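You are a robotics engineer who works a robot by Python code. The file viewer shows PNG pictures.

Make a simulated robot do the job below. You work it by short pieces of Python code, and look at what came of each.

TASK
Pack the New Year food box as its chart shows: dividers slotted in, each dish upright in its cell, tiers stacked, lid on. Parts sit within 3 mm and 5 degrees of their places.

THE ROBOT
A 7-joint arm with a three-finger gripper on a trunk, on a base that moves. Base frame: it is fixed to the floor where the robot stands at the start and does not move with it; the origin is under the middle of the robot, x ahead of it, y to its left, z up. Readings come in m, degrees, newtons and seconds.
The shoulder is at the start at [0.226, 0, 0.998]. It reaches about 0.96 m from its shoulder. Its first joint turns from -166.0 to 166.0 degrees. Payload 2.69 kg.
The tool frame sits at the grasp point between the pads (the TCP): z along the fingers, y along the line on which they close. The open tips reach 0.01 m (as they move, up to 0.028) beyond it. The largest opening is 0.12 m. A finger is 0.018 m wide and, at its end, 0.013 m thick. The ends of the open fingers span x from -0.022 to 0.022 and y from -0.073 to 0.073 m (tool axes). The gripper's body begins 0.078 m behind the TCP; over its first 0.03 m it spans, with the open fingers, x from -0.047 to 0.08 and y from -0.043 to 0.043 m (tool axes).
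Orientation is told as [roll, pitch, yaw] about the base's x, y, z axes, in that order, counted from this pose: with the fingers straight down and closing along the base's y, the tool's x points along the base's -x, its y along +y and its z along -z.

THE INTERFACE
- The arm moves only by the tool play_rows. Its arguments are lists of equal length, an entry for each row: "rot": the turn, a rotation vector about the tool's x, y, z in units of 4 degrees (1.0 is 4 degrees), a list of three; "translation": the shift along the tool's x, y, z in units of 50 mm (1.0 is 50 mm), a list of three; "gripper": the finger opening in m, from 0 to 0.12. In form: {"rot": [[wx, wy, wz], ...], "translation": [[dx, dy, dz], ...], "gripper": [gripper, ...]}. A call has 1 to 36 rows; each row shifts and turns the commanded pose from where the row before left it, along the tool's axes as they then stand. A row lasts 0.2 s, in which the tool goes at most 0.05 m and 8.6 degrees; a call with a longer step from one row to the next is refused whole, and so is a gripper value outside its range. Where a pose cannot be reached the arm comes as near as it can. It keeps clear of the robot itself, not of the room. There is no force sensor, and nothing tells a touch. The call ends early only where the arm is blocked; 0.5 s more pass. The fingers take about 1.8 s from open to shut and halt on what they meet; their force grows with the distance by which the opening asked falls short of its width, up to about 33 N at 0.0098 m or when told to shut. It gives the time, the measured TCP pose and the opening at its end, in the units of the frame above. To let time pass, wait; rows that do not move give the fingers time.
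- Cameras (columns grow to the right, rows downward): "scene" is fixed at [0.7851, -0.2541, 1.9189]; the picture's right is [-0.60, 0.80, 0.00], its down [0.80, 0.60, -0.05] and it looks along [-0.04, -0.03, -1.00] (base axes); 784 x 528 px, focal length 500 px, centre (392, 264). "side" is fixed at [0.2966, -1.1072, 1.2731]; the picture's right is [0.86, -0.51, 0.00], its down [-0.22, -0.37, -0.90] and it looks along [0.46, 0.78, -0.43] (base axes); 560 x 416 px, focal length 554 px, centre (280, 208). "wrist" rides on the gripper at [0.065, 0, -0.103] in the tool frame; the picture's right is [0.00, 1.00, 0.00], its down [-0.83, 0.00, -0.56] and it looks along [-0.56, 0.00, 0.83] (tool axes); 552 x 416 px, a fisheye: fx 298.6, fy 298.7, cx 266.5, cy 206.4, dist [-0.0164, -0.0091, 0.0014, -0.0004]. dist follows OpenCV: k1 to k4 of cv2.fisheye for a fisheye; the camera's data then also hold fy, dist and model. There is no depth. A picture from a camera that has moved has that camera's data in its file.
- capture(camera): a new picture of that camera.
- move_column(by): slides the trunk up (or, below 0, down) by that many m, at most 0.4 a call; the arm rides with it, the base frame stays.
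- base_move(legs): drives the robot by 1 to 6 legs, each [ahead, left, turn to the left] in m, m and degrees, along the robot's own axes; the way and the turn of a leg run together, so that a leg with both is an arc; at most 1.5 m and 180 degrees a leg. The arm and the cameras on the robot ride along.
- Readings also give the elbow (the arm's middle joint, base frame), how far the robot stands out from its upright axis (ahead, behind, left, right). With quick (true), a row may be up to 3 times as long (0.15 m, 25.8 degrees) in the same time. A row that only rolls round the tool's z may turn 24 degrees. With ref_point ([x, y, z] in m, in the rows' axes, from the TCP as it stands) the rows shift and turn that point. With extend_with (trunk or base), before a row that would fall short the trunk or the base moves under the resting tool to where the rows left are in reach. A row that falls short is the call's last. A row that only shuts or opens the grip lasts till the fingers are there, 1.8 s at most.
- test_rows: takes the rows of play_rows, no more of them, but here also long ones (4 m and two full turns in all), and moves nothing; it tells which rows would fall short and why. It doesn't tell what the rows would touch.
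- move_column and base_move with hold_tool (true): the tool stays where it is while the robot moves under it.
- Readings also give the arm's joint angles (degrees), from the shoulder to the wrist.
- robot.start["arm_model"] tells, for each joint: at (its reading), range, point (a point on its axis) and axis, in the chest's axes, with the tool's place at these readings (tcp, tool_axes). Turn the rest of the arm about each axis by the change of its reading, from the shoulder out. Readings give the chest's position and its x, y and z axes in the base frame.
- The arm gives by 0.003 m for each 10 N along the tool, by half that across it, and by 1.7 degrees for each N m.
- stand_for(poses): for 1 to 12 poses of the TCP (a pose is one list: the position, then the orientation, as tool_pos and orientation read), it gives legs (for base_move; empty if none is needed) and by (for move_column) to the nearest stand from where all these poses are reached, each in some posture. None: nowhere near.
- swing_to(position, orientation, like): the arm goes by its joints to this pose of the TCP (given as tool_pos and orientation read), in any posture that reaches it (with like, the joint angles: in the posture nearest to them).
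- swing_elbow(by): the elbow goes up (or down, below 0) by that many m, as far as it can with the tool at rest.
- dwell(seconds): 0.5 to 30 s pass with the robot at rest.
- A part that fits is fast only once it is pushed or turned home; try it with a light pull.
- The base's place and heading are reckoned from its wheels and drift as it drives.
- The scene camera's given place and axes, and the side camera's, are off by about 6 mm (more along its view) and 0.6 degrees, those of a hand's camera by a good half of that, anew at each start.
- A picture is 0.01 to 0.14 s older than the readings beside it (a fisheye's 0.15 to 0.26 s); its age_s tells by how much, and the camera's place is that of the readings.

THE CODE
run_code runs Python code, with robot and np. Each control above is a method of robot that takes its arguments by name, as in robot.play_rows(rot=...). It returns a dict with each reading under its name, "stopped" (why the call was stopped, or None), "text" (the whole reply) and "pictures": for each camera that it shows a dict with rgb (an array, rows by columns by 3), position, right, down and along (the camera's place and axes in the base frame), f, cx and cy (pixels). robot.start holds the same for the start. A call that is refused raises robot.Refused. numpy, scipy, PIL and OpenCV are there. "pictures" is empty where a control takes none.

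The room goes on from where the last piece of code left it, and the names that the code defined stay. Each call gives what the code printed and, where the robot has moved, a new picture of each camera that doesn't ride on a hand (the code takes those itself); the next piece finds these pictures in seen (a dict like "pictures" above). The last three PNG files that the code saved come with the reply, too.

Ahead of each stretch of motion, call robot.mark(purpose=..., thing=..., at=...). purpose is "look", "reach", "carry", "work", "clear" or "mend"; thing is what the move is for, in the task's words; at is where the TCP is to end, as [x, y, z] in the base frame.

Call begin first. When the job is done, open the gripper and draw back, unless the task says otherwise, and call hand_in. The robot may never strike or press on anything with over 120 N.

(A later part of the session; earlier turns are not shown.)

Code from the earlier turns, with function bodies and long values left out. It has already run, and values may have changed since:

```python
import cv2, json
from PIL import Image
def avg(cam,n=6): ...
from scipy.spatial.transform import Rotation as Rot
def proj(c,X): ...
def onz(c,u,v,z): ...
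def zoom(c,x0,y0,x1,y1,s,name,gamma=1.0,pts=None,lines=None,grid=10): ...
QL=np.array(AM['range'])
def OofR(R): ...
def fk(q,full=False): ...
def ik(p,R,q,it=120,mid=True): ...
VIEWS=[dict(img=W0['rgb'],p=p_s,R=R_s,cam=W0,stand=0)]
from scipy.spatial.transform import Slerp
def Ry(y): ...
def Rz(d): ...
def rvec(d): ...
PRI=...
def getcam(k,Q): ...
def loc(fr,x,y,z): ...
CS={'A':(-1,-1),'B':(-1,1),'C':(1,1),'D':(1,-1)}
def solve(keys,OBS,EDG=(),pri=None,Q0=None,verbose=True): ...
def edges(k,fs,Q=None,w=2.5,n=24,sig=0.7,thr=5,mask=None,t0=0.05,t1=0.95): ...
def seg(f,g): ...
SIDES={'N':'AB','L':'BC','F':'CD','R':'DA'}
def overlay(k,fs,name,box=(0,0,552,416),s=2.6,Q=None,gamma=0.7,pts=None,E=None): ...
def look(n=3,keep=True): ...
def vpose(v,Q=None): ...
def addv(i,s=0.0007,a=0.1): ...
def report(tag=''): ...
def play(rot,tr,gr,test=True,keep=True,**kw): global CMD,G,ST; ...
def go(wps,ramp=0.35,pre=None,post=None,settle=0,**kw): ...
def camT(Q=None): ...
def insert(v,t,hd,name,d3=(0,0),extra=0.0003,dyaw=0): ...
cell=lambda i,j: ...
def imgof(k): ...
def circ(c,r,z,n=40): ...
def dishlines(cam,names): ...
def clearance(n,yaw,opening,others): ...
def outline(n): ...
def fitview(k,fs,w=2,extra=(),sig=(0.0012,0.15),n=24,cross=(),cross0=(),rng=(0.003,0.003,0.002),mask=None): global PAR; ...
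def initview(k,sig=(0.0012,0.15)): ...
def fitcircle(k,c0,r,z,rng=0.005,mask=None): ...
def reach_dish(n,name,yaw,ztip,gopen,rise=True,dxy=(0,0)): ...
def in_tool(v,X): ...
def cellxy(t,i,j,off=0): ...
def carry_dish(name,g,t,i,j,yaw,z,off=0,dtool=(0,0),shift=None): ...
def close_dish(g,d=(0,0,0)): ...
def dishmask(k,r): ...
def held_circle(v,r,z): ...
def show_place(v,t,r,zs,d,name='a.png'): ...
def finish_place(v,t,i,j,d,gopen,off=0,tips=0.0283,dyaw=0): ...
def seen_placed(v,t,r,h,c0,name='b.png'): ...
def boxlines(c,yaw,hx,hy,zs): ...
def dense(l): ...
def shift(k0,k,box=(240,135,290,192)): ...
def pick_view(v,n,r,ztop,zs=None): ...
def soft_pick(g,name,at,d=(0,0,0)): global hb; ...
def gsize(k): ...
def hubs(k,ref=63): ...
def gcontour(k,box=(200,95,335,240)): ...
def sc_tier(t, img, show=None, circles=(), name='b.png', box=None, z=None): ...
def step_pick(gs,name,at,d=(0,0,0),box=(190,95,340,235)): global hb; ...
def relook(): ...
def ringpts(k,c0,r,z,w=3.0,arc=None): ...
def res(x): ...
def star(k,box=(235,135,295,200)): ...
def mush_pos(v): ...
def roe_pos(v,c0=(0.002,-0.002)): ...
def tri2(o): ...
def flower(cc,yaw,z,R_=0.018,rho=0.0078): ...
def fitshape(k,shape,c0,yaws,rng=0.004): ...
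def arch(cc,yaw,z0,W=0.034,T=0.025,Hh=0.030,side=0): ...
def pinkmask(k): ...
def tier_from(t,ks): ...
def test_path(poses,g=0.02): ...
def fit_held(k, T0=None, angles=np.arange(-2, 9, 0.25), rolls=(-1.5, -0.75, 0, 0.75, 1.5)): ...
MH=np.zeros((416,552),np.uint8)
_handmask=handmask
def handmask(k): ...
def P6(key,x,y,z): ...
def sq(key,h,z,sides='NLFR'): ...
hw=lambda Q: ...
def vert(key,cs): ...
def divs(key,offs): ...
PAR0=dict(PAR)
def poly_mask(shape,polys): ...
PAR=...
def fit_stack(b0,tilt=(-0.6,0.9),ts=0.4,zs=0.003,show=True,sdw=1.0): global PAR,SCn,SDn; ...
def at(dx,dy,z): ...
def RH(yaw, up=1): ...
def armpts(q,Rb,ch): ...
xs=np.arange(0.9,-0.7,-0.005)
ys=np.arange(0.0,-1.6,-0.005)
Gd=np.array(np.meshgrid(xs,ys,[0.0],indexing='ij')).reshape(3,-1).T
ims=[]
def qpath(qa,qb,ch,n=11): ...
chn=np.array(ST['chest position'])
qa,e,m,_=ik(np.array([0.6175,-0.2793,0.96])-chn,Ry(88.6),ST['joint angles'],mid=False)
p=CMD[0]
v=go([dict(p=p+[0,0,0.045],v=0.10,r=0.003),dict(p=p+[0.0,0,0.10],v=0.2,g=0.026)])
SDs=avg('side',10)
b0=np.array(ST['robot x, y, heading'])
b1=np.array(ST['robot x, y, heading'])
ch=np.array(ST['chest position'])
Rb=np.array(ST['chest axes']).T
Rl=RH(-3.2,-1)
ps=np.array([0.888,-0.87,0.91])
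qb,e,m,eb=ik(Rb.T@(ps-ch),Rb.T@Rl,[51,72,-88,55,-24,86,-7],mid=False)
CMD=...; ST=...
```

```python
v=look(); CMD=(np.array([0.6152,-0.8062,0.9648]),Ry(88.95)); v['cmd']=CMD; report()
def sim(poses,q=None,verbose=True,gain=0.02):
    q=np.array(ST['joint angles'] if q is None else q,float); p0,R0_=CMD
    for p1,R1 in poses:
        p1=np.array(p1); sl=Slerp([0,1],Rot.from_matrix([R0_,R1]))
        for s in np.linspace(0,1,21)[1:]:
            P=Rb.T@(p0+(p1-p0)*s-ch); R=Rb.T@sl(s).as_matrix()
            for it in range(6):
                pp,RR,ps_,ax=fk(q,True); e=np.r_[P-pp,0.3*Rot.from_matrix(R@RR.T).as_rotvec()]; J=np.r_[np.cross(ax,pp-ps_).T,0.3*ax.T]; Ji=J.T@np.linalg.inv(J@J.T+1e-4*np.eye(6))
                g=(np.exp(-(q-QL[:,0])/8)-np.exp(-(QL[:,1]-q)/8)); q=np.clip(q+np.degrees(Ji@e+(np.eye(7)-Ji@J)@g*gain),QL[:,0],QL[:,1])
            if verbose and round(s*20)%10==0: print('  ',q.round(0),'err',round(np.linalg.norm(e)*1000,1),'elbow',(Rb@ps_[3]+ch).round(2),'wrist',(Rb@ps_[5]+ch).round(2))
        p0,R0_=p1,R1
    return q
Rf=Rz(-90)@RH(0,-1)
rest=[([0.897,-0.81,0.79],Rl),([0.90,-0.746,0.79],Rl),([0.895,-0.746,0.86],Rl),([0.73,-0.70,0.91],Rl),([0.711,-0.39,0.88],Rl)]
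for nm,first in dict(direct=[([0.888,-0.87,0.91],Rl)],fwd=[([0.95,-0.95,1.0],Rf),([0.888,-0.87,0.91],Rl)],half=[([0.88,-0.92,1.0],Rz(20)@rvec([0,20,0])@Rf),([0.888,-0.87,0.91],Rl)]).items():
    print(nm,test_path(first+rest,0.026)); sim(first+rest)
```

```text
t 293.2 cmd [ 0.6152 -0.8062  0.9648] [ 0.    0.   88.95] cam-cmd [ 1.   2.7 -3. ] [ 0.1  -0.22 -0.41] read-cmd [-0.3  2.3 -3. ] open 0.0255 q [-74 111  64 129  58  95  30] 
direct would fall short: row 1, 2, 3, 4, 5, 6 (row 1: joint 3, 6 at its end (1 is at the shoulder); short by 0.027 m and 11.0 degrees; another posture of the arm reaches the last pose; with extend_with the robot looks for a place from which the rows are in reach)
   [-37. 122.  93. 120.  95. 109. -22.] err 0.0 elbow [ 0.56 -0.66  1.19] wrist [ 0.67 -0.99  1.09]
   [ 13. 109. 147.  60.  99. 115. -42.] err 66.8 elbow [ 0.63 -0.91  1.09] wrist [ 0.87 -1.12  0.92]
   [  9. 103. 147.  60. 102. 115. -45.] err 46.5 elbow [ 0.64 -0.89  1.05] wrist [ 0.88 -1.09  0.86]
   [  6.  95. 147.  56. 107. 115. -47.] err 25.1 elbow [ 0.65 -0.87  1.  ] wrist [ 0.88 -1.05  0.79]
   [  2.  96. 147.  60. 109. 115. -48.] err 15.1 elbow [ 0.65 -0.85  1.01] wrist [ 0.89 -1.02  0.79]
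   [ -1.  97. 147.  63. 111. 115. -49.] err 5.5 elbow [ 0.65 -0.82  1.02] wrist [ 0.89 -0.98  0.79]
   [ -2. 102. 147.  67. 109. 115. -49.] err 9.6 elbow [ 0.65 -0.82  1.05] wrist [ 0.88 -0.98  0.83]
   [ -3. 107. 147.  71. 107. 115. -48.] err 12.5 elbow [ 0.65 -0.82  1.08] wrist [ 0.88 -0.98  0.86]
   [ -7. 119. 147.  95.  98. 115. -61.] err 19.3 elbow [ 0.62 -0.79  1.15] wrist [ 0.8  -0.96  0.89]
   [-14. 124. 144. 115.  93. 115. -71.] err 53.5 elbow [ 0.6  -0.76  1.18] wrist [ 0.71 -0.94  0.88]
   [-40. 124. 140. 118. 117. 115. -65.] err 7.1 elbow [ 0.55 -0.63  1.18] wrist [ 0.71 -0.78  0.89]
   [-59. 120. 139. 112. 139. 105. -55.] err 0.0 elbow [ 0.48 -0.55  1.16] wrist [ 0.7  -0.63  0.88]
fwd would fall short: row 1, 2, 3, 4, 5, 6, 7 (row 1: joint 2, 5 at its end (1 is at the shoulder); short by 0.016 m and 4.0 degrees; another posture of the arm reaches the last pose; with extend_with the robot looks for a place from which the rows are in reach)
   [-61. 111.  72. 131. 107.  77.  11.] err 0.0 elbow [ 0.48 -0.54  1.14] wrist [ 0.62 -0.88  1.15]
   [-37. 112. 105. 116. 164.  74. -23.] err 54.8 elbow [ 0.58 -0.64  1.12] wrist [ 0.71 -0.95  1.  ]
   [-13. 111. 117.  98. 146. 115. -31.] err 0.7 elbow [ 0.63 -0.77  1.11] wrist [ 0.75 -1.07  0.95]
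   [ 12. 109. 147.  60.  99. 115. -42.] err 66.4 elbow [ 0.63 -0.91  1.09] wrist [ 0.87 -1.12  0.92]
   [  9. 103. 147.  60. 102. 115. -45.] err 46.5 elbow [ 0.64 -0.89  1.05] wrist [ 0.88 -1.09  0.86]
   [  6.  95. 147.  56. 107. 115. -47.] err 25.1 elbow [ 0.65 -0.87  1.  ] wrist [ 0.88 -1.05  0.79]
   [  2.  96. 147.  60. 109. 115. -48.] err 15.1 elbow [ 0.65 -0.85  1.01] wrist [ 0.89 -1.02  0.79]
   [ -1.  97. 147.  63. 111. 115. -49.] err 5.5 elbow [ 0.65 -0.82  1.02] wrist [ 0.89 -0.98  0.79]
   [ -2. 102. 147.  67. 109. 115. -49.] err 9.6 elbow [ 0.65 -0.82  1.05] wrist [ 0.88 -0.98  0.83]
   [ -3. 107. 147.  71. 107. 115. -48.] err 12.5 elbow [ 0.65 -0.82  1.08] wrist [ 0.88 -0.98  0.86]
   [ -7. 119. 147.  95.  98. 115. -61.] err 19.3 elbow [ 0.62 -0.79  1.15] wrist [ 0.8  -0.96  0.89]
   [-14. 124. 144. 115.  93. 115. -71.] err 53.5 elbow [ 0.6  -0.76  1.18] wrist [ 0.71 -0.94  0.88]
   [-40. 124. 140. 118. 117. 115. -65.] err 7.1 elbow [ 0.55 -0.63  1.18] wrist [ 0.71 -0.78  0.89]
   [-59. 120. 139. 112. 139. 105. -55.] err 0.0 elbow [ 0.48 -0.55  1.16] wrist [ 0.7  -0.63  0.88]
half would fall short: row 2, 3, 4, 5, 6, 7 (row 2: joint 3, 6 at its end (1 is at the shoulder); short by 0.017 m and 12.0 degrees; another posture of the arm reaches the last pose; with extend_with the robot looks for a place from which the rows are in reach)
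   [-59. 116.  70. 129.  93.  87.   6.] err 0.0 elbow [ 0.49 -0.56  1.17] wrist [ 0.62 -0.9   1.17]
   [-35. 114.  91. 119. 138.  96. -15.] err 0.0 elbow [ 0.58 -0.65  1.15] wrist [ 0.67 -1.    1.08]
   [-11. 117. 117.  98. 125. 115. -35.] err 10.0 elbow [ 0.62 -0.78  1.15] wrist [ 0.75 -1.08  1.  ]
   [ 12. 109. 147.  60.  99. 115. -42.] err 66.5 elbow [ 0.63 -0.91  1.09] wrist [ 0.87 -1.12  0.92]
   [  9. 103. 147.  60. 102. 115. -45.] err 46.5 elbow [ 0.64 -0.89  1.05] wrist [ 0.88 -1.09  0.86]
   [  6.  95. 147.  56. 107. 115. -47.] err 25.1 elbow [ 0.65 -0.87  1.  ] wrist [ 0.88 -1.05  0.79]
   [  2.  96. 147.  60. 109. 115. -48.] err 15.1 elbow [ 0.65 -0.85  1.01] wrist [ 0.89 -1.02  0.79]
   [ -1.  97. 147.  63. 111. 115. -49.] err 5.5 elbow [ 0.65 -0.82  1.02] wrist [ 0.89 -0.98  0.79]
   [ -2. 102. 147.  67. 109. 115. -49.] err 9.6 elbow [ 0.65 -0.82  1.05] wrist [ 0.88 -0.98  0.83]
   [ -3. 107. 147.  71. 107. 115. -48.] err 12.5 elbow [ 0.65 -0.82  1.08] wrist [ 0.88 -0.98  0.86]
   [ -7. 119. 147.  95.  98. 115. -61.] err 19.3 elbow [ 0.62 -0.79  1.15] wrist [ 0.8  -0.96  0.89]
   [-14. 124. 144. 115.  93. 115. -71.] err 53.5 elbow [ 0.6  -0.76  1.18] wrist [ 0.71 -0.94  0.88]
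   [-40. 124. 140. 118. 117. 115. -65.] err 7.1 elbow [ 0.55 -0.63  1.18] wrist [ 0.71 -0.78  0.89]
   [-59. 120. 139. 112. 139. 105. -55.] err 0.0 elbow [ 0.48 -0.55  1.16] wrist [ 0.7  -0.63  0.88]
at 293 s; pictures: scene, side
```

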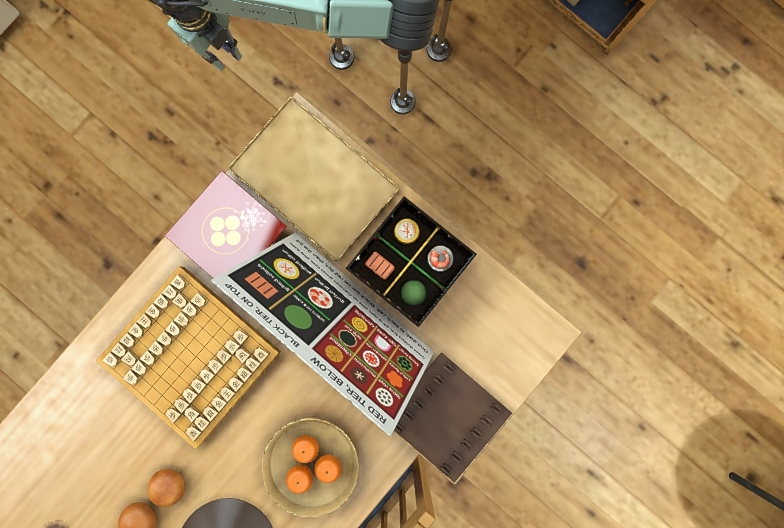

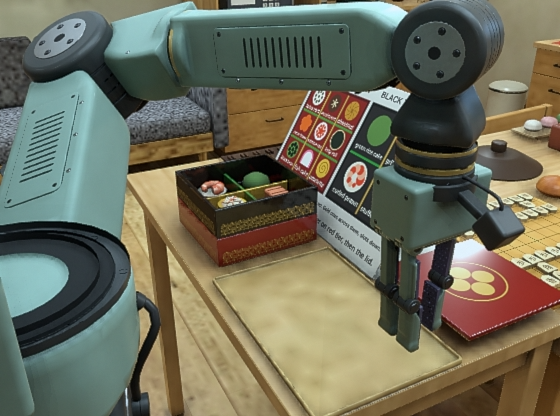

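```python
qa=np.array(ST['joint angles'])
def W(q): p,R,ps_,ax=fk(q,True); return Rb@p+ch,Rb@R,ps_@Rb.T+ch
def leg(qa,qb,n=13):
    A,B=W(qa)[0],W(qb)[0]; u=(B-A)/np.linalg.norm(B-A); dev=0; sink=0; bad=0
    for s in np.linspace(0,1,n):
        p,R,ps_=W(qa+(qb-qa)*s); t=np.clip((p-A)@u,0,np.linalg.norm(B-A)); dev=max(dev,np.linalg.norm(p-A-t*u)); sink=max(sink,min(A[2],B[2])-p[2])
        for X in (p,ps_[3],ps_[5],(ps_[3]+ps_[5])/2):
            if X[0]>0.43 and X[1]>-0.87: bad=max(bad,0.92-X[2])
            if X[0]>0.75 and X[1]>-0.66: bad=max(bad,1.16-X[2])
            bad=max(bad,0.22-np.linalg.norm(X-[0.297,-1.107,1.273]))
    return dev,sink,bad
from scipy.optimize import minimize
rng_=np.random.default_rng(0); out=[]
def cost(qm):
    d,s,b=leg(qa,qm,9); p,R,ps_=W(qm); d2,s2,b2=leg(qm,qb,7)
    pen=max(d-0.16,0)+max(s-0.03,0)+max(b,0)+max(b2,0)+max(d2-0.16,0)+max(s2-0.03,0)+np.maximum(15-np.minimum(qm-QL[:,0],QL[:,1]-qm),0).sum()*0.01
    return 3000*pen+np.linalg.norm(qm-qa)+np.linalg.norm(qb-qm)+60*(np.linalg.norm(p-W(qa)[0])+np.linalg.norm(p-ps))
for i in range(8):
    x0=(qa+qb)/2+rng_.normal(0,20,7)+[0,-25,0,-20,0,-30,0]
    r=minimize(cost,x0,method='Nelder-Mead',options=dict(maxfev=900,xatol=0.5,fatol=0.5,initial_simplex=np.vstack([x0,x0+20*np.eye(7)]))); out.append((r.fun,r.x))
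for f,x in sorted(out,key=lambda o:o[0])[:5]:
    p,R,ps_=W(x); print(round(f),x.round(0),np.round(leg(qa,x),3),np.round(leg(x,qb),3),'tcp',p.round(2),'z',R[:,2].round(2),'elbow',ps_[3].round(2))
```

```text
275 [-40.  72.  18.  90.  43. 100.  19.] [0.069 0.    0.   ] [0.16 0.   0.  ] tcp [ 0.69 -0.82  1.21] z [-0.23 -0.96 -0.13] elbow [ 0.57 -0.59  0.92]
276 [-41.  72.  17.  93.  46.  97.  21.] [0.072 0.    0.   ] [0.16 0.   0.  ] tcp [ 0.69 -0.81  1.21] z [-0.14 -0.98 -0.12] elbow [ 0.56 -0.59  0.92]
277 [-31.  72.  14.  86.  50.  99.  22.] [0.068 0.    0.   ] [0.16 0.   0.  ] tcp [ 0.73 -0.85  1.22] z [-0.22 -0.97 -0.07] elbow [ 0.6  -0.64  0.92]
278 [ 11.  66. -12.  72.  17. 100.  10.] [0.16  0.    0.012] [0.116 0.    0.   ] tcp [ 0.71 -0.87  1.25] z [-0.82 -0.1   0.56] elbow [ 0.63 -0.87  0.89]
278 [ 12.  66. -16.  70.  23. 100.  11.] [0.16  0.    0.012] [0.112 0.    0.   ] tcp [ 0.73 -0.88  1.25] z [-0.78 -0.18  0.59] elbow [ 0.63 -0.87  0.88]
at 293 s; pictures: none, as the robot has not moved
```

```python
qm=np.array([-31.,71,13,86,48,97,21]); pm,Rm,_=W(qm); print(np.round(leg(qa,qm),3),np.round(leg(qm,qb),3),pm.round(3),OofR(Rm).round(1))
for s in np.linspace(0,1,6):
    p,R,ps_=W(qm+(qb-qm)*s); print(p.round(2),R[:,2].round(2),ps_[3].round(2),ps_[5].round(2))
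robot.mark(purpose='reach',thing='lid',at=[0.897,-0.80,0.79])
try:
    ST=robot.swing_to(position=pm.round(4).tolist(),orientation=OofR(Rm).round(2).tolist(),like=qm.tolist()); print(ST['text']); CMD=(pm,Rm)
    assert not ST['stopped']
    ST=robot.swing_to(position=ps.tolist(),orientation=OofR(Rl).round(3).tolist(),like=qb.round(1).tolist()); print(ST['text']); CMD=(ps,Rl)
except robot.Refused as ex: print('refused',ex)
v=look(); v['cmd']=CMD; report(); zoom(v['img'],0,0,552,416,2.2,'a.png',0.8,grid=20)
```

```text
[0.073 0.    0.003] [0.16  0.    0.003] [ 0.727 -0.847  1.224] [ 84.4  85.4 160.3]
[ 0.73 -0.85  1.22] [-0.24 -0.97 -0.01] [ 0.6  -0.64  0.92] [ 0.78 -0.62  1.23]
[ 0.68 -0.82  1.31] [-0.59 -0.72  0.36] [ 0.64 -0.73  0.92] [ 0.82 -0.65  1.23]
[ 0.68 -0.74  1.32] [-0.78 -0.21  0.59] [ 0.65 -0.82  0.93] [ 0.86 -0.7   1.19]
[ 0.75 -0.69  1.25] [-0.69  0.4   0.6 ] [ 0.63 -0.92  0.93] [ 0.91 -0.79  1.11]
[ 0.84 -0.73  1.11] [-0.35  0.85  0.38] [ 0.59 -1.01  0.92] [ 0.93 -0.93  1.02]
[ 0.89 -0.87  0.91] [ 0.06  1.   -0.  ] [ 0.51 -1.09  0.92] [ 0.87 -1.11  0.91]
time: 295.4
tool_pos: [0.7269, -0.8479, 1.2249]
orientation: [81.8, 85.6, 157.7]
opening: 0.0255
joint angles: [-66.8, 106.9, 74.2, 85.9, -13.2, 81.3, 69.0]
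elbow: [0.4585, -0.5138, 1.1175]
trunk travel left (down, up): [-0.579, 0.034]
robot x, y, heading: [0.0645, -0.8181, 0.3]
stands out: [0.772, 0.306, 0.368, 0.306]
chest position: [0.1929, -0.8153, 1.0014]
chest axes: [[1.0, 0.0057, -0.0001], [-0.0057, 1.0, 0.0], [0.0001, 0.0, 1.0]]
time: 300.8
tool_pos: [0.8889, -0.8688, 0.9093]
orientation: [-90.4, -0.1, 176.9]
opening: 0.0255
joint angles: [56.7, 74.3, -78.9, 60.5, -18.9, 84.6, 1.6]
elbow: [0.5134, -1.0847, 0.9094]
trunk travel left (down, up): [-0.579, 0.034]
robot x, y, heading: [0.0646, -0.8181, 0.3]
stands out: [0.901, 0.306, 0.306, 0.36]
chest position: [0.1931, -0.8156, 1.0008]
chest axes: [[1.0, 0.0058, 0.0], [-0.0058, 1.0, 0.0], [0.0, 0.0, 1.0]]
 t 300.8 cmd [ 0.888 -0.87   0.91 ] [-90.    0.  176.8] cam-cmd [-0.2 -0.9 -1.1] [0.23 0.11 0.15] read-cmd [ 0.9  1.2 -0.7] open 0.0255 q [ 57  74 -79  60 -19  85   2]
at 301 s; pictures: scene, side, a.png
```

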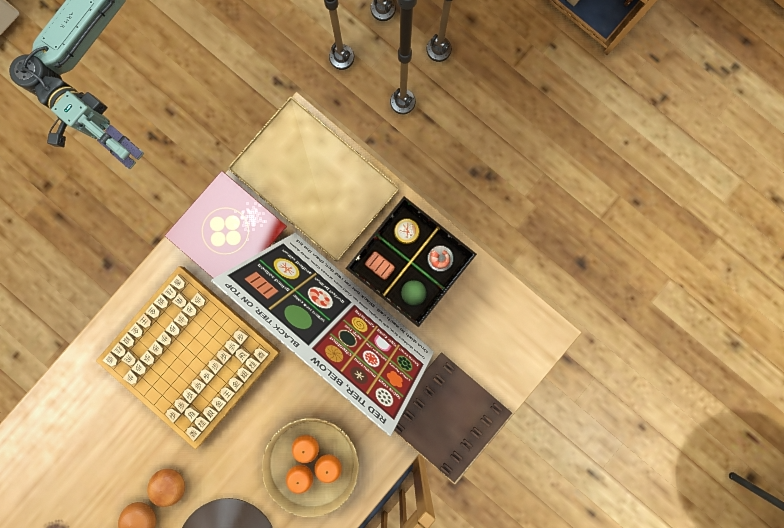

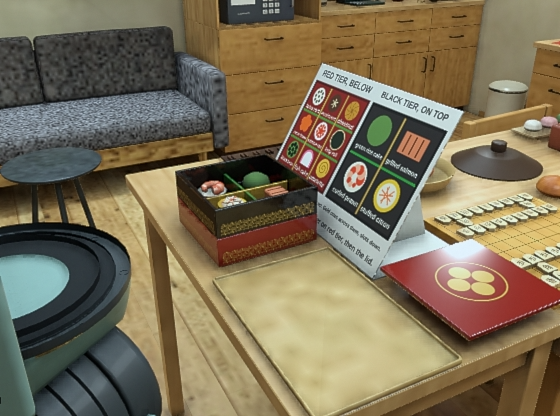

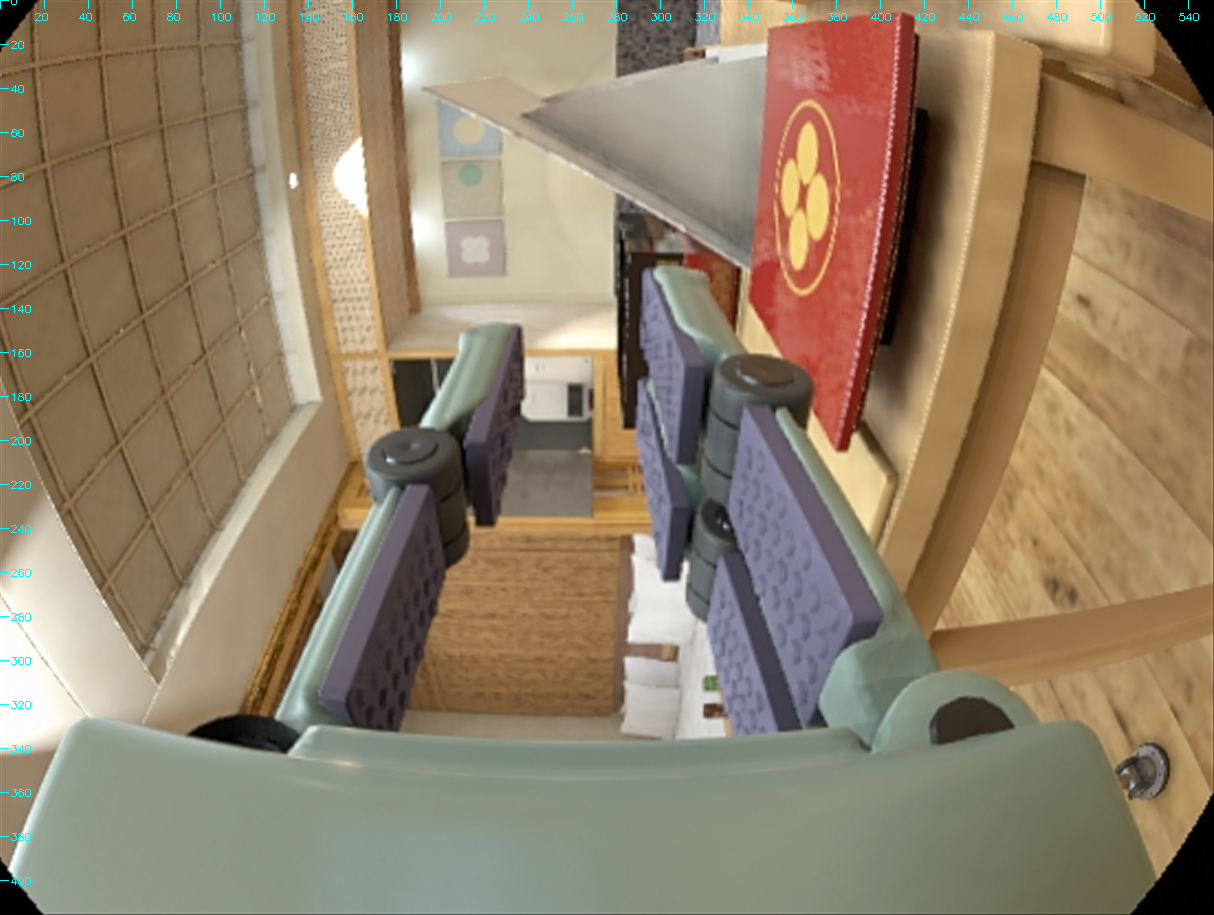

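```python
STAND=3; PAR['st3']=PAR['st2'].copy(); PRI['st3']=(PAR['st2'].copy(),np.array([0.006,0.006,0.5])); v['stand']=3; kA=v['id']
PAR['sct'],PAR['scr'],PAR['sdt'],PAR['sdr']=[PAR0[k_] for k_ in('sct','scr','sdt','sdr')]
def handmask(k): return np.zeros((416,552),np.uint8) if isinstance(k,str) else (MH if k>=126 and k<=129 else _handmask(k))
PAR['L6']=np.array([0.9065,-0.6408,0.7945,0,0,-3.2]); PAR['lt']=np.array([0.006])
lt=lambda Q:-Q['lt'][0]
Ltop=sq('L6',.0973,0); SCn=avg('scene',10); SDn=avg('side',10); SC2,SD2=SCn,SDn
addv(kA,0.001,0.15)
overlay('sc',Ltop,'b.png',box=(150,160,300,300),s=7); overlay(kA,Ltop+sq('L6',.0973,lt,'R')+sq('B6',.0973,0)+vert('B6','AD'),'a.png',box=(260,0,480,240),s=4.5)
```

```text
at 301 s; pictures: b.png, a.png
```

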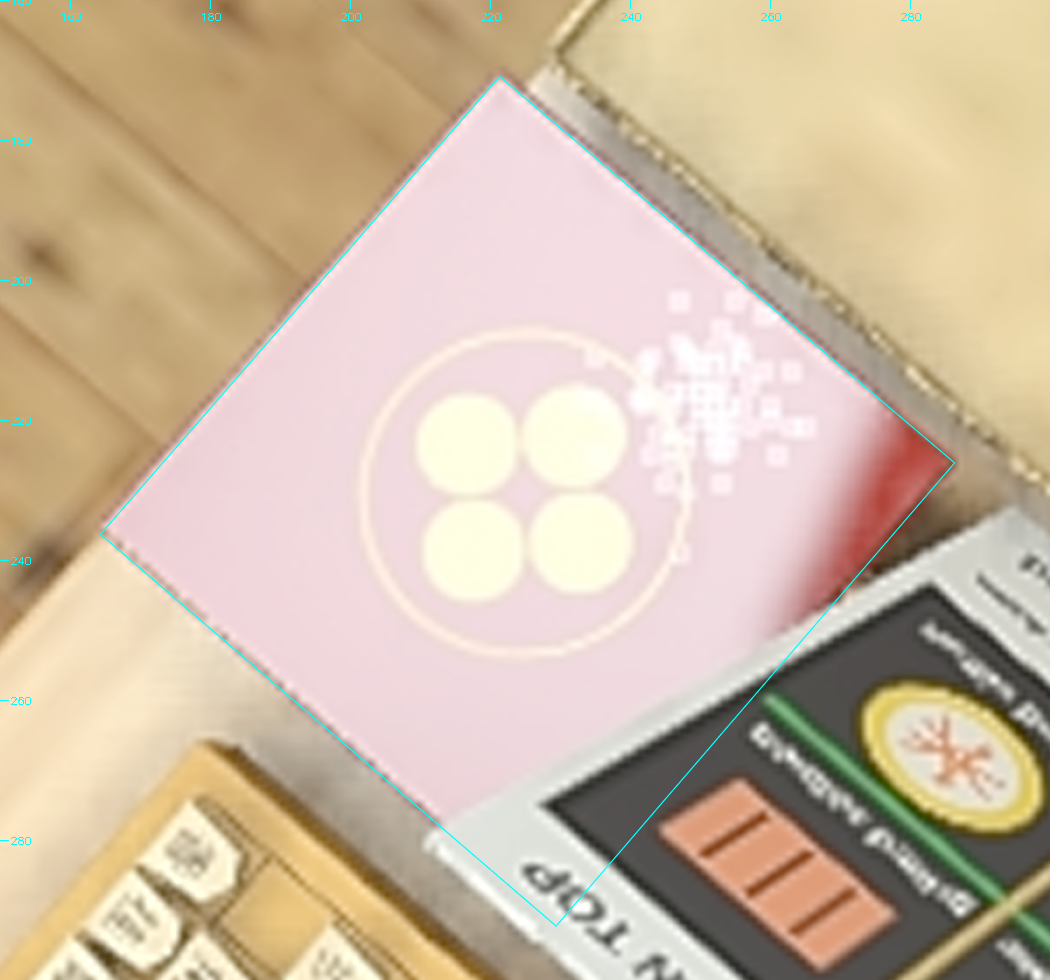

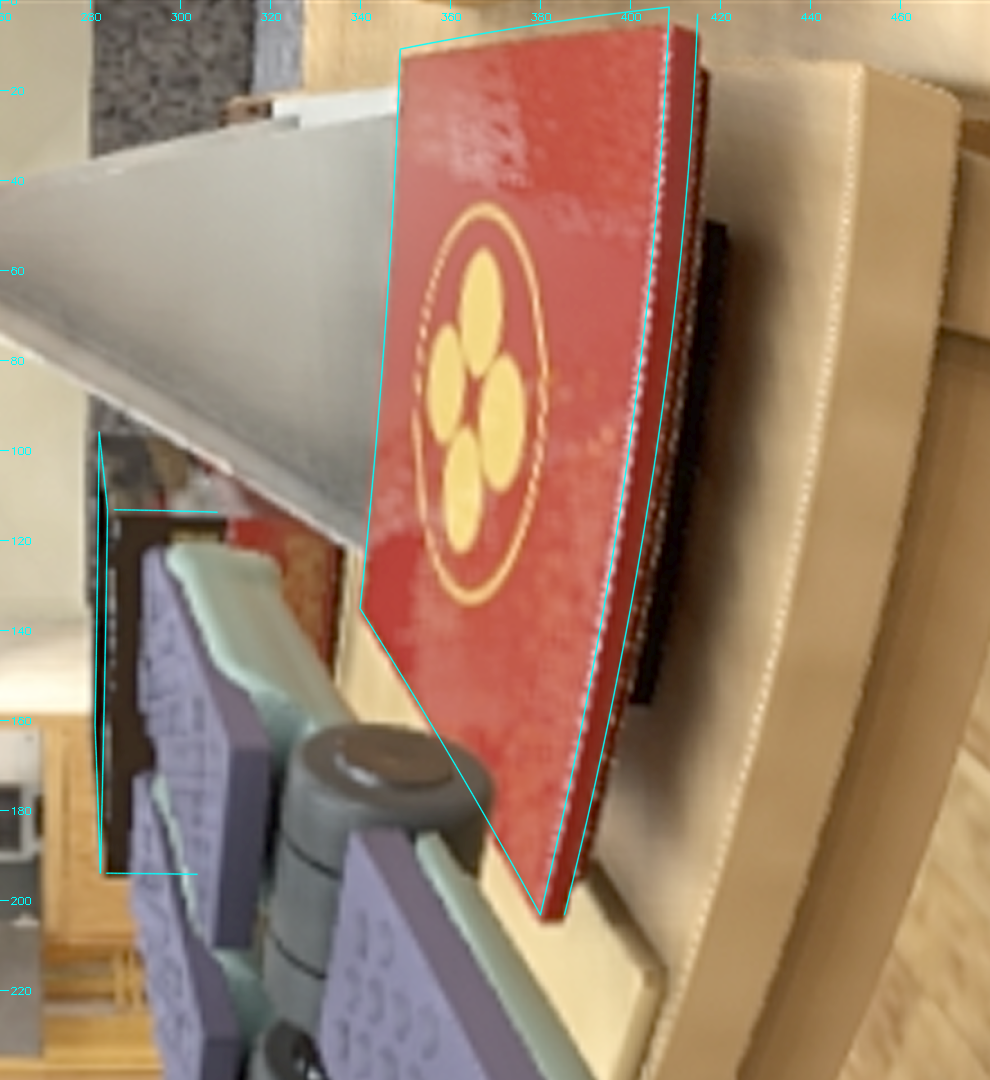

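```python
pe=loc(np.array([0.9050,-0.6408,-3.2]),0,-0.0973,0.7885); u=Rl[:,2]; pp=pe-u*(0.028+0.030)
robot.mark(purpose='reach',thing='lid',at=(pe-u*0.008).tolist())
v=go([dict(p=pp-u*0.02,v=0.18,r=0.02),dict(p=pp,v=0.08)],settle=3); kB=v['id']; addv(kB,0.001,0.15)
print(ST['elbow'])
overlay(kB,Ltop+sq('L6',.0973,lt,'R'),'a.png',box=(200,0,380,300),s=4)
zoom(np.ascontiguousarray(np.rot90(imgof(kB),-1)),100,200,416,380,4,'b.png',0.6,grid=10)
```

```text
[10 rows] t 302.9 cmd [ 0.8963 -0.7959  0.7885] [-90.    0.  176.8] cam-cmd [-0.2 -2.  -0.9] [0.23 0.14 0.23] read-cmd [ 0.5  0.7 -2.4] open 0.0255 q [ 51  65 -84  58 -22  79  -8] 
[0.5304, -1.0464, 0.8517]
at 303 s; pictures: scene, side, a.png, b.png
```

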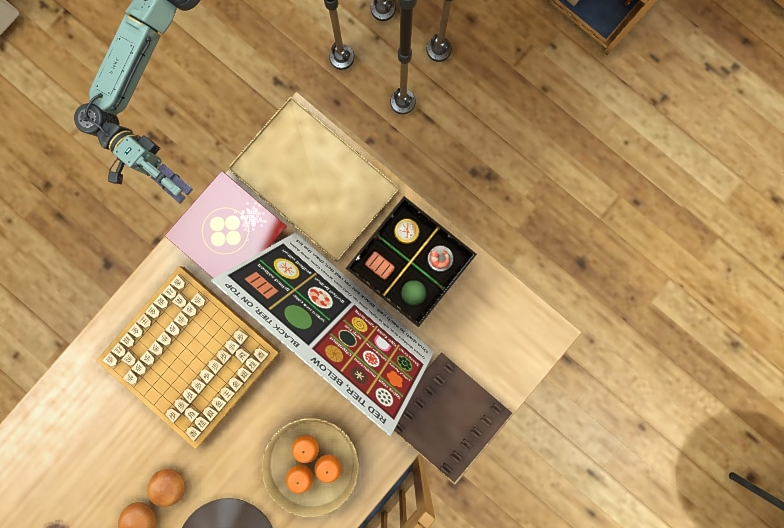

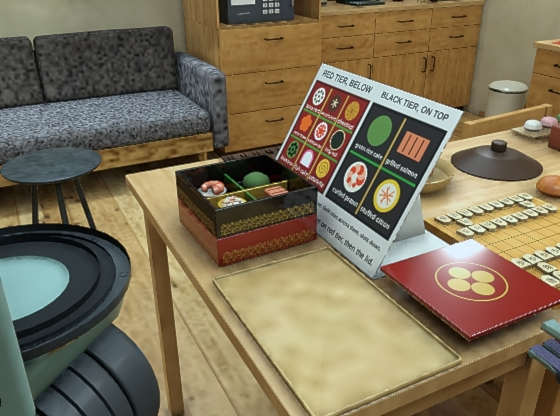

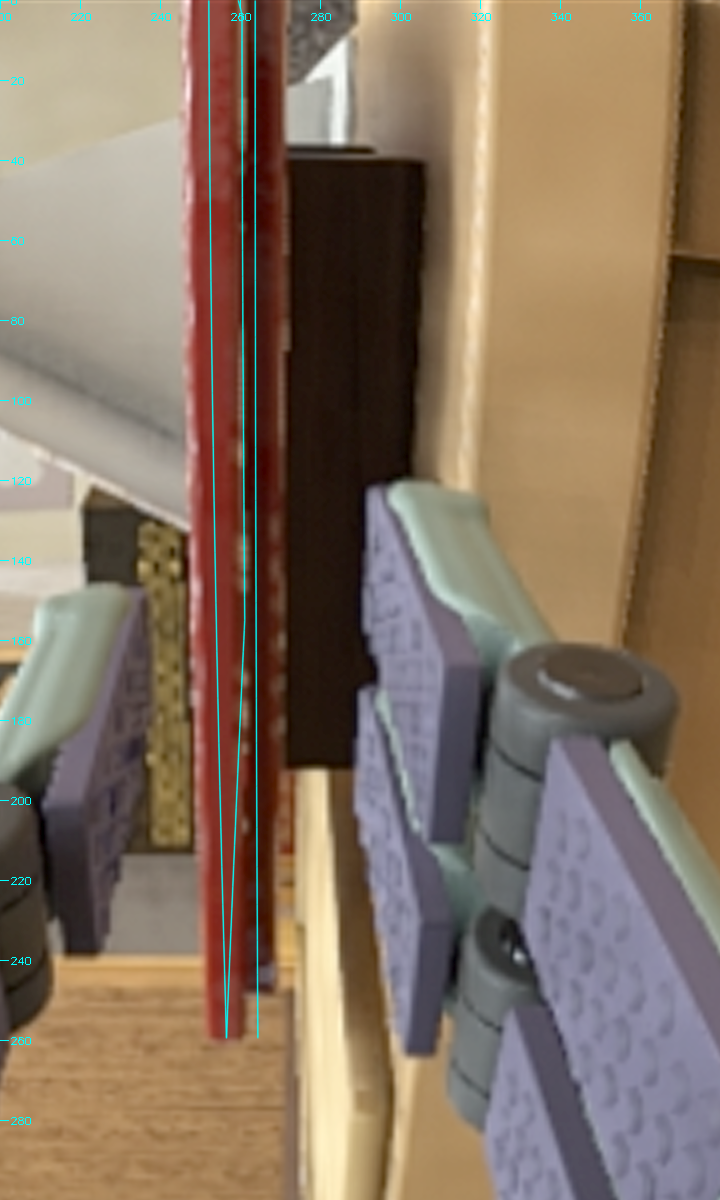

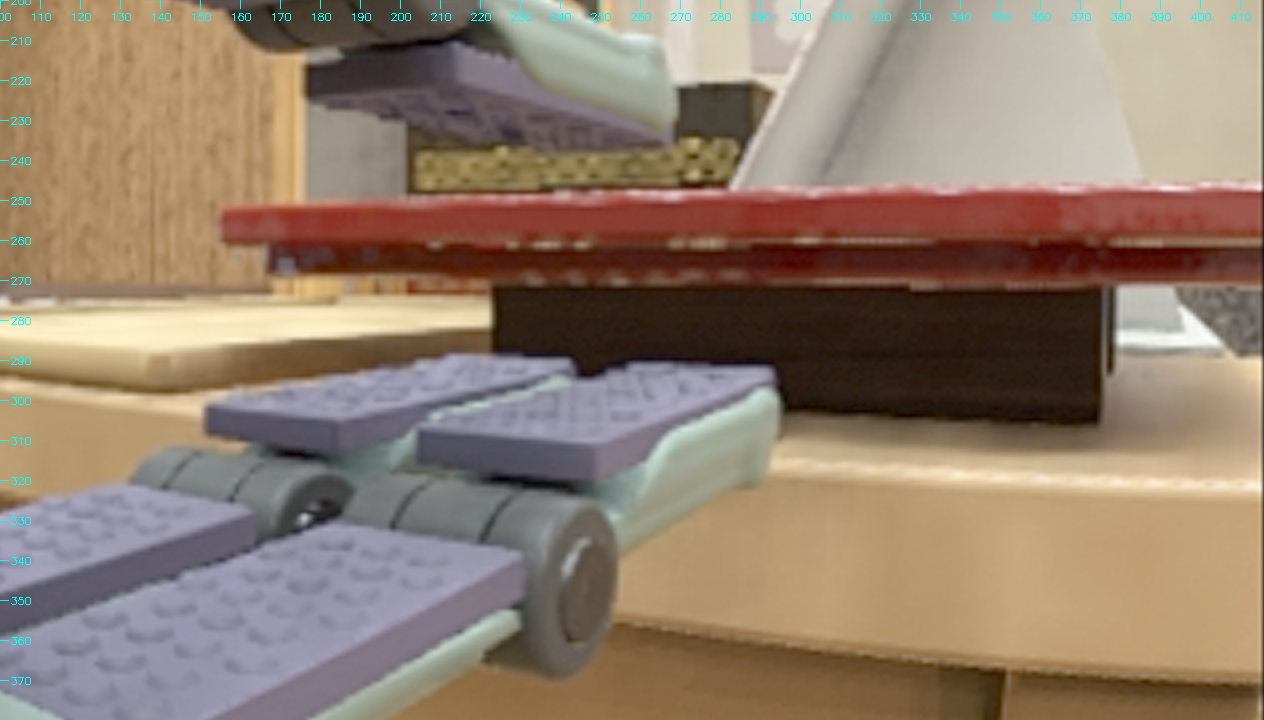

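```python
PAR['L6']=np.array([0.9050,-0.6408,0.7965,0,0,-3.2]); PAR['lt']=np.array([0.007]); PAR['pl']=np.array([0.0905,0.013]); PAR['bar']=np.array([-0.058,0.058,-0.06,0.037])
Lp=lambda fx:(lambda Q:P6('L6',*fx(Q))(Q))
OBS=[(kA,Lp(lambda Q:(-.0973,-.0973,0)),(380.3,204.5),.5),(kB,Lp(lambda Q:(-.0973,-.0973,0)),(251.2,259.5),.5),
(kA,Lp(lambda Q:(-.0973,-.0973,-Q['lt'][0])),(385.2,204.5),.5),(kB,Lp(lambda Q:(-.0973,-.0973,-Q['lt'][0])),(260.5,259.5),.5),
(kA,Lp(lambda Q:(.0973,-.0973,0)),(408.8,5.5),.7),(kA,Lp(lambda Q:(.0973,.0973,0)),(349,13),.7),(kA,Lp(lambda Q:(-.0973,.0973,0)),(340,135),.7),
(kA,Lp(lambda Q:(-Q['pl'][0],-Q['pl'][0],-Q['pl'][1])),(389.8,195.3),.6),(kB,Lp(lambda Q:(-Q['pl'][0],-Q['pl'][0],-Q['pl'][1])),(268,248),.6),(kA,Lp(lambda Q:(Q['pl'][0],-Q['pl'][0],-Q['pl'][1])),(417.3,15.5),.7),
(kA,Lp(lambda Q:(Q['bar'][0],Q['bar'][2],-Q['bar'][3])),(404.5,156.3),.6),(kA,Lp(lambda Q:(Q['bar'][1],Q['bar'][2],-Q['bar'][3])),(421.5,50),.6),(kB,Lp(lambda Q:(Q['bar'][1],Q['bar'][2],-Q['bar'][3])),(305.8,40),.6),(kB,Lp(lambda Q:(Q['bar'][0],Q['bar'][2],-Q['pl'][1])),(271.5,192),1)]
OBS=[(a,b,np.array(c_),d_) for a,b,c_,d_ in OBS]
plug=lambda sides:[seg(Lp(lambda Q,s=s:(CS[SIDES[s][0]][0]*Q['pl'][0],CS[SIDES[s][0]][1]*Q['pl'][0],-Q['pl'][1])),Lp(lambda Q,s=s:(CS[SIDES[s][1]][0]*Q['pl'][0],CS[SIDES[s][1]][1]*Q['pl'][0],-Q['pl'][1]))) for s in sides]
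pri=dict(PRI); pri['L6']=(PAR['L6'].copy(),np.array([.01,.01,.01,.02,.02,2])); keys=['L6','lt','pl','bar','v%d'%kA,'v%d'%kB]
PAR=solve(keys,OBS,pri=pri,verbose=False); Z0=np.zeros((416,552),np.uint8)
E=edges(kB,sq('L6',.0973,0,'R')+plug('R'),w=2,n=24,sig=0.6,mask=Z0)+edges(kA,Ltop,w=1.5,n=16,sig=0.8,mask=Z0,t0=0.1)
PAR=solve(keys,OBS,E,pri=pri)
overlay(kB,Ltop+sq('L6',.0973,lt,'R')+plug('R'),'a.png',box=(200,0,380,300),s=4)
p,R=vpose(VIEWS[kB]); L=PAR['L6']; print('tcp in lid',(Rz(-L[5])@(p-L[:3])*1000).round(1),'pose-cmd',((p-CMD[0])*1000).round(1),Rot.from_matrix(R@CMD[1].T).as_rotvec(degrees=True).round(2))
c=getcam(kB,PAR); print('table edge',[onz(c,u_,v_,L[2]-PAR['bar'][3]).round(4) for u_,v_ in((321.5,10),(319,70),(316.5,115))])
```

```text
rms 0.92
  L6 [ 0.9043 -0.6393  0.7953  0.0026  0.0024 -3.3751] +- [0.001  0.0009 0.0031 0.0202 0.0201 0.2292]
  lt [0.0064] +- [0.0005]
  pl [0.0906 0.0126] +- [0.0003 0.0002]
  bar [-0.0598  0.0592 -0.0576  0.0364] +- [0.001  0.0006 0.0017 0.0007]
  v133 [ 0.0004  0.0001  0.0027 -0.2018 -0.0277 -0.0209] +- [0.0009 0.0008 0.0031 0.1045 0.1059 0.1456]
  v134 [-0.0004 -0.0001 -0.0025 -0.0035 -0.1951  0.0109] +- [0.0009 0.0008 0.0031 0.1497 0.1023 0.1479]
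tcp in lid [   1.4 -160.9  -10.2] pose-cmd [-0.1 -4.1 -3.4] [ 0.23 -0.06  0.24]
table edge [array([ 0.9743, -0.759 ,  0.7589]), array([ 0.9433, -0.757 ,  0.7589]), array([ 0.9195, -0.7563,  0.7589])]
at 303 s; pictures: a.png
```

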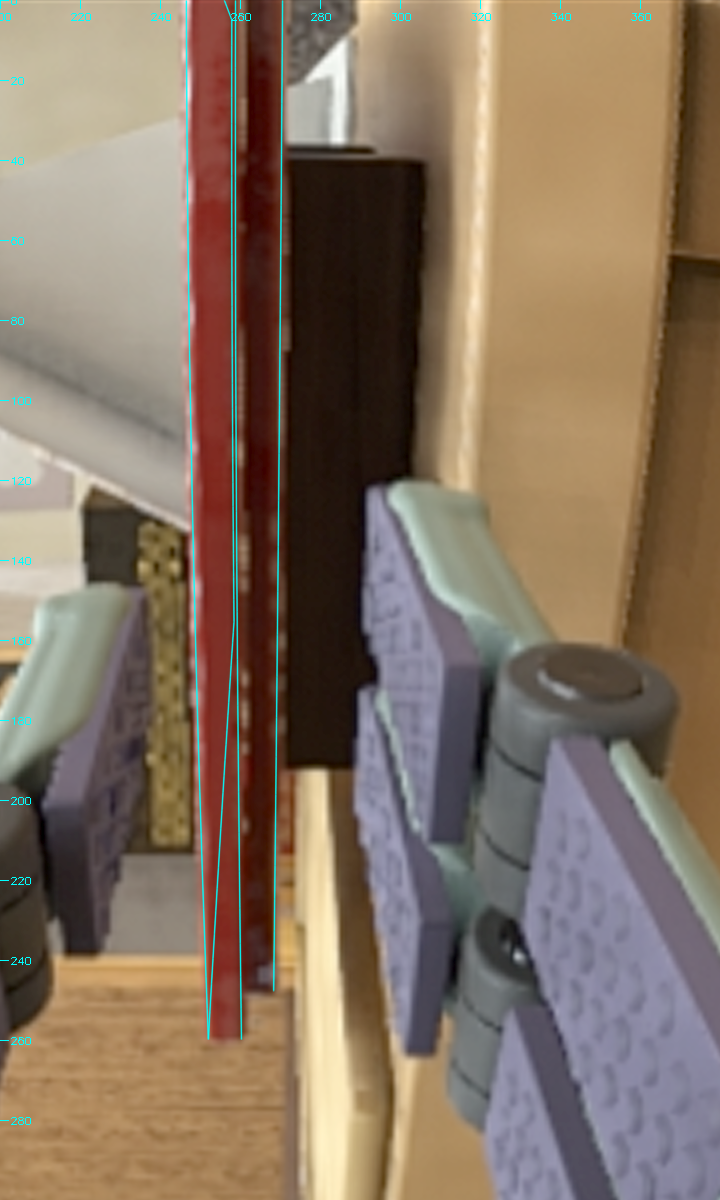

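```python
Rl=RH(-3.5,-1); u=Rl[:,2]; ex=Rl[:,0]; p=CMD[0]; up_=np.array([0,0,0.0050])
tg=p+u*0.0572-ex*0.0012+up_
v=go([dict(p=p+u*0.018-ex*0.0012+up_,R=Rl,v=0.05,r=0.005),dict(p=tg,v=0.05)],settle=3); kC=v['id']; addv(kC,0.001,0.15)
c=camT()
def lid_in_tool(k,c0,show='a.png',mask=None):
    pass
zoom(np.ascontiguousarray(np.rot90(imgof(kC),-1)),60,190,416,400,3.6,'a.png',0.6,grid=10)
sd=avg('side',4); zoom(sd,440,260,560,400,8,'b.png',0.7,grid=10); sc=avg('scene',4); zoom(sc,130,140,290,290,6,'c.png',0.9,grid=10)
```

```text
[11 rows] t 305.2 cmd [ 0.8986 -0.7387  0.7935] [-90.    0.  176.5] cam-cmd [ 0.2 -0.5 -0.9] [0.07 0.12 0.04] read-cmd [-0.7 -0.6 -0.1] open 0.0255 q [ 49  64 -84  64 -24  71  -6]
at 305 s; pictures: scene, side, a.png, b.png, c.png
```

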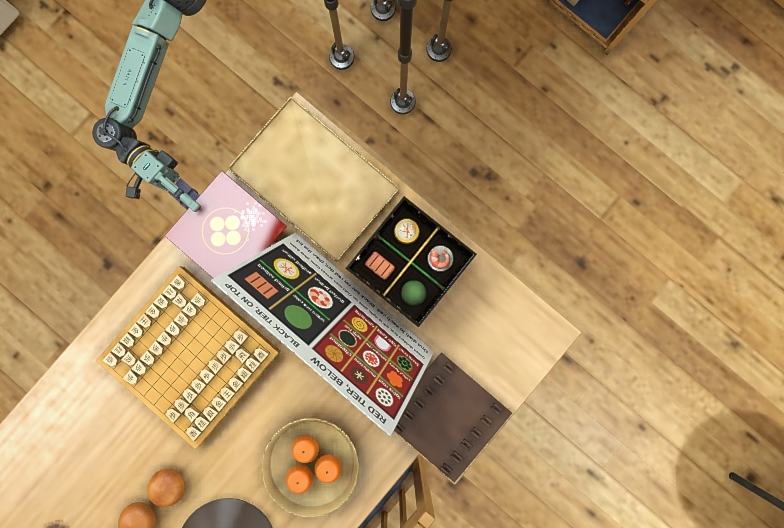

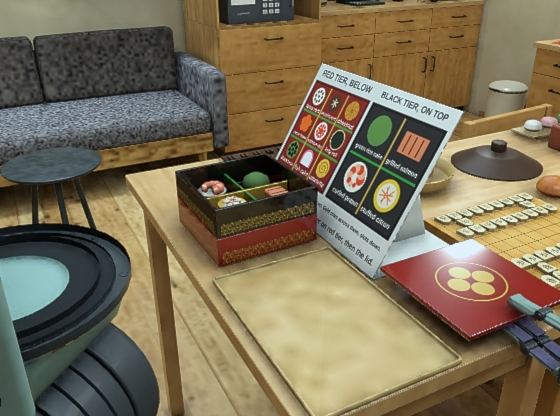

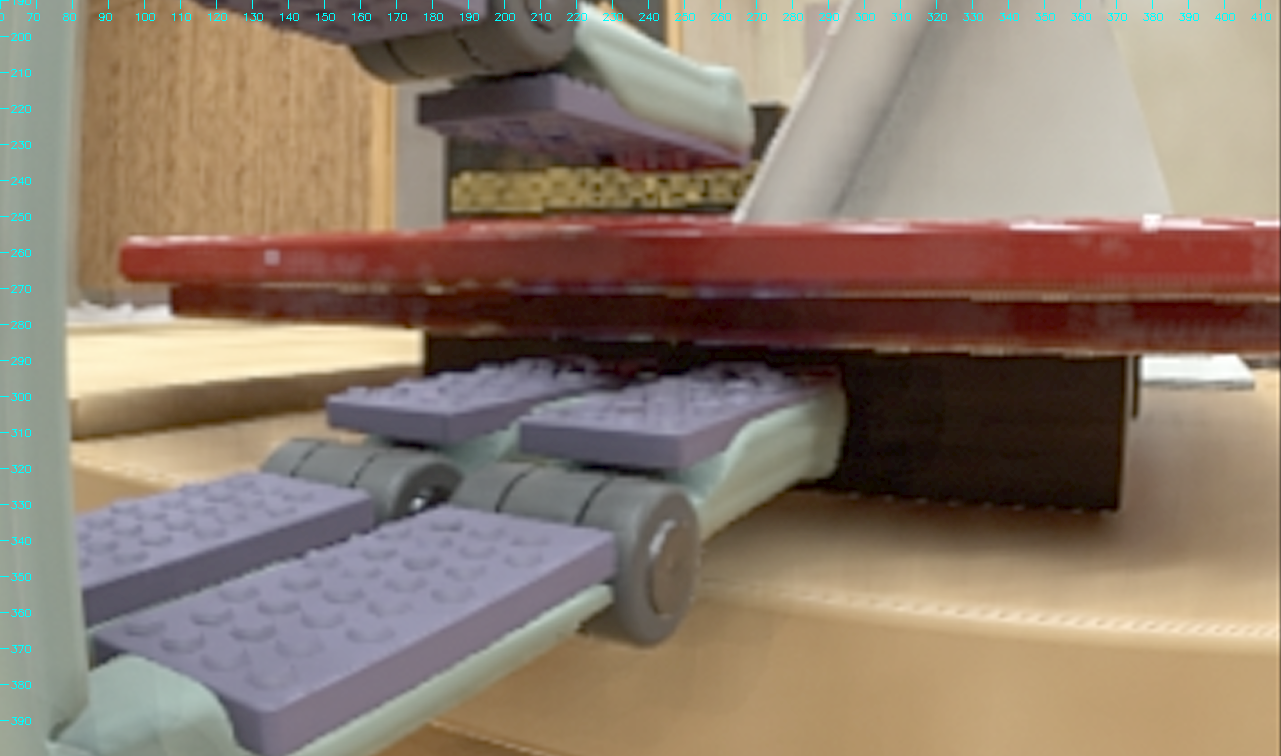

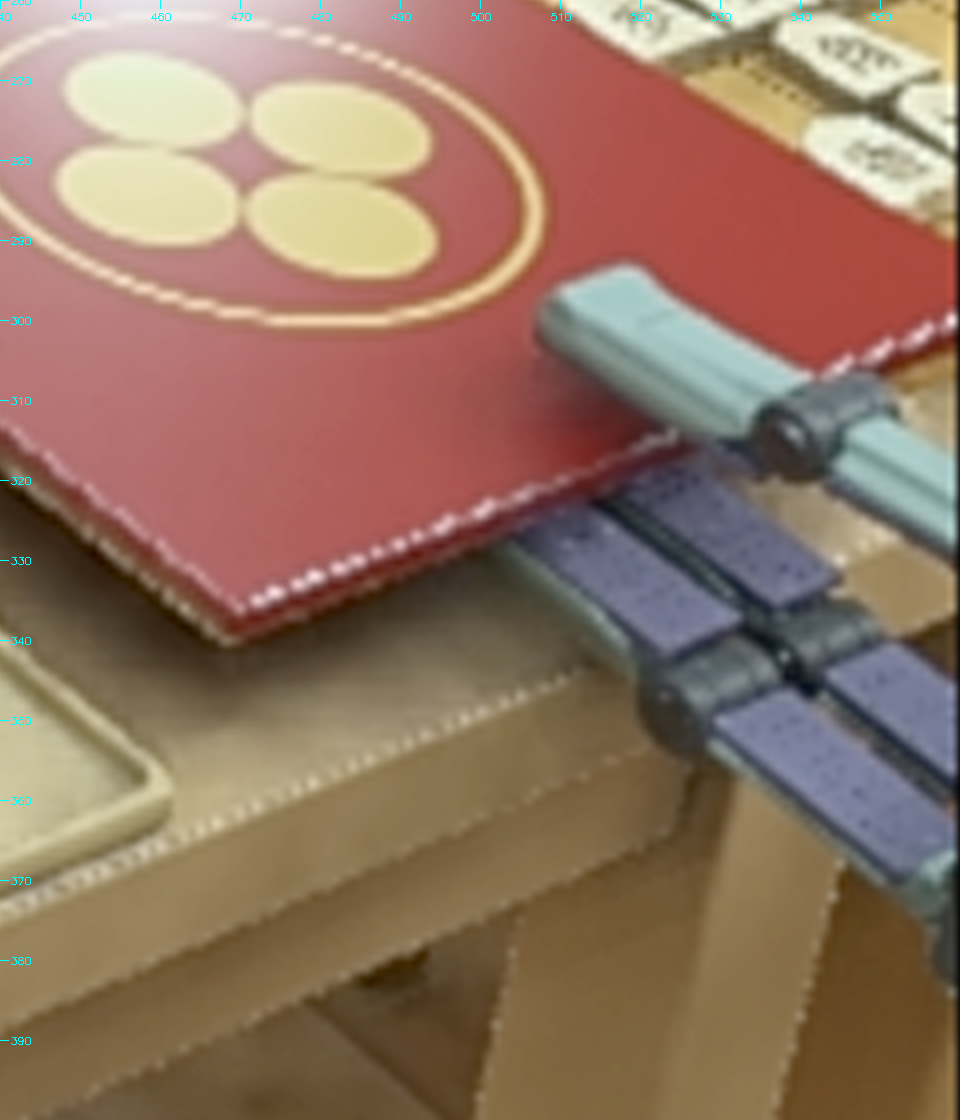

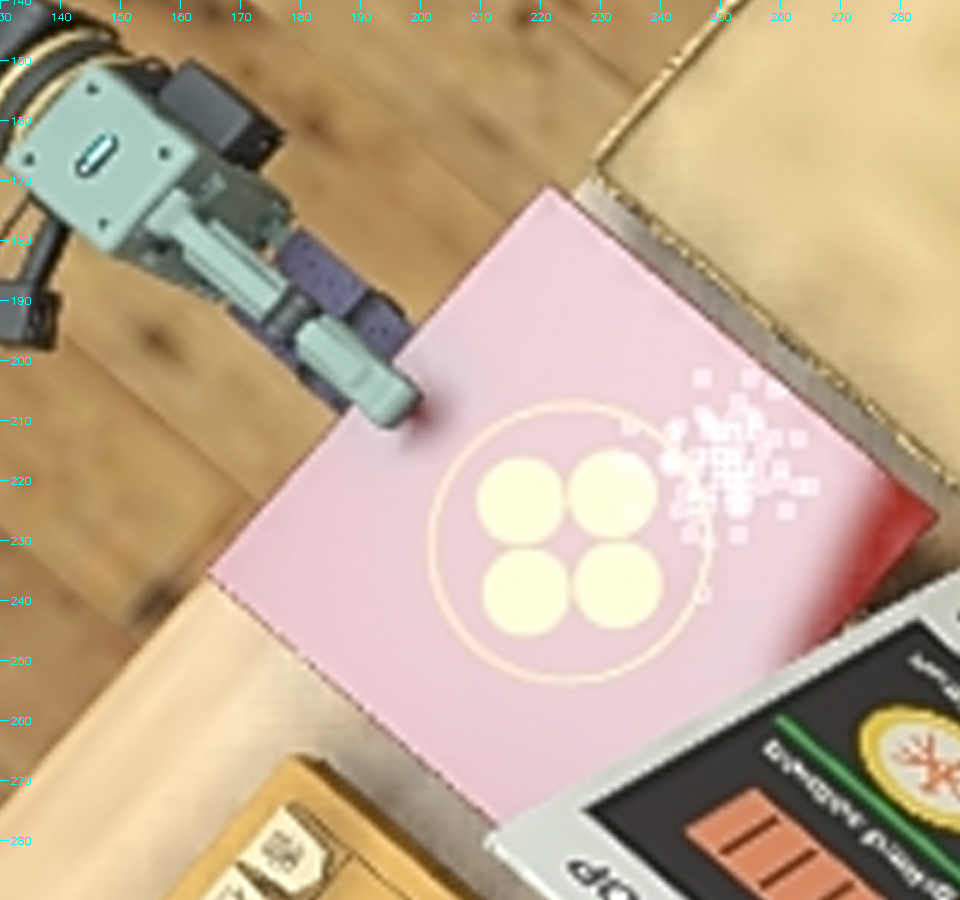

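```python
v=play([[0,0,0]]*2,[[0,0,0]]*2,[0.0,0.0],test=False); kD=v['id']
robot.mark(purpose='carry',thing='lid',at=[0.711,-0.394,0.879])
v=go([dict(p=CMD[0]+[0,0,0.02],v=0.04)],settle=4); kE=v['id']
ims=[]
for kk in(kD,kE):
    zoom(np.ascontiguousarray(np.rot90(imgof(kk),-1)),60,205,416,335,3.6,'a.png',0.6,grid=10); ims.append(np.array(Image.open('a.png')))
Image.fromarray(np.vstack(ims)).save('a.png')
SDn=avg('side',8); zoom(SDn,360,200,560,380,6,'b.png',0.7,grid=10)
```

```text
[2 rows] t 306.4 cmd [ 0.8986 -0.7387  0.7935] [-90.    0.  176.5] cam-cmd [ 0.2 -0.4 -1.2] [0.03 0.11 0.05] read-cmd [-0.7 -0.5 -0.4] open 0.0139 q [ 49  64 -84  64 -24  71  -6] 
[9 rows] t 308.3 cmd [ 0.8986 -0.7387  0.8135] [-90.    0.  176.5] cam-cmd [ 0.2 -1.9  0.2] [-0.32  0.06 -0.09] read-cmd [ 0.3 -0.6 -0.4] open 0.0139 q [ 50  66 -84  67 -24  70  -4]
at 308 s; pictures: scene, side, a.png, b.png
```

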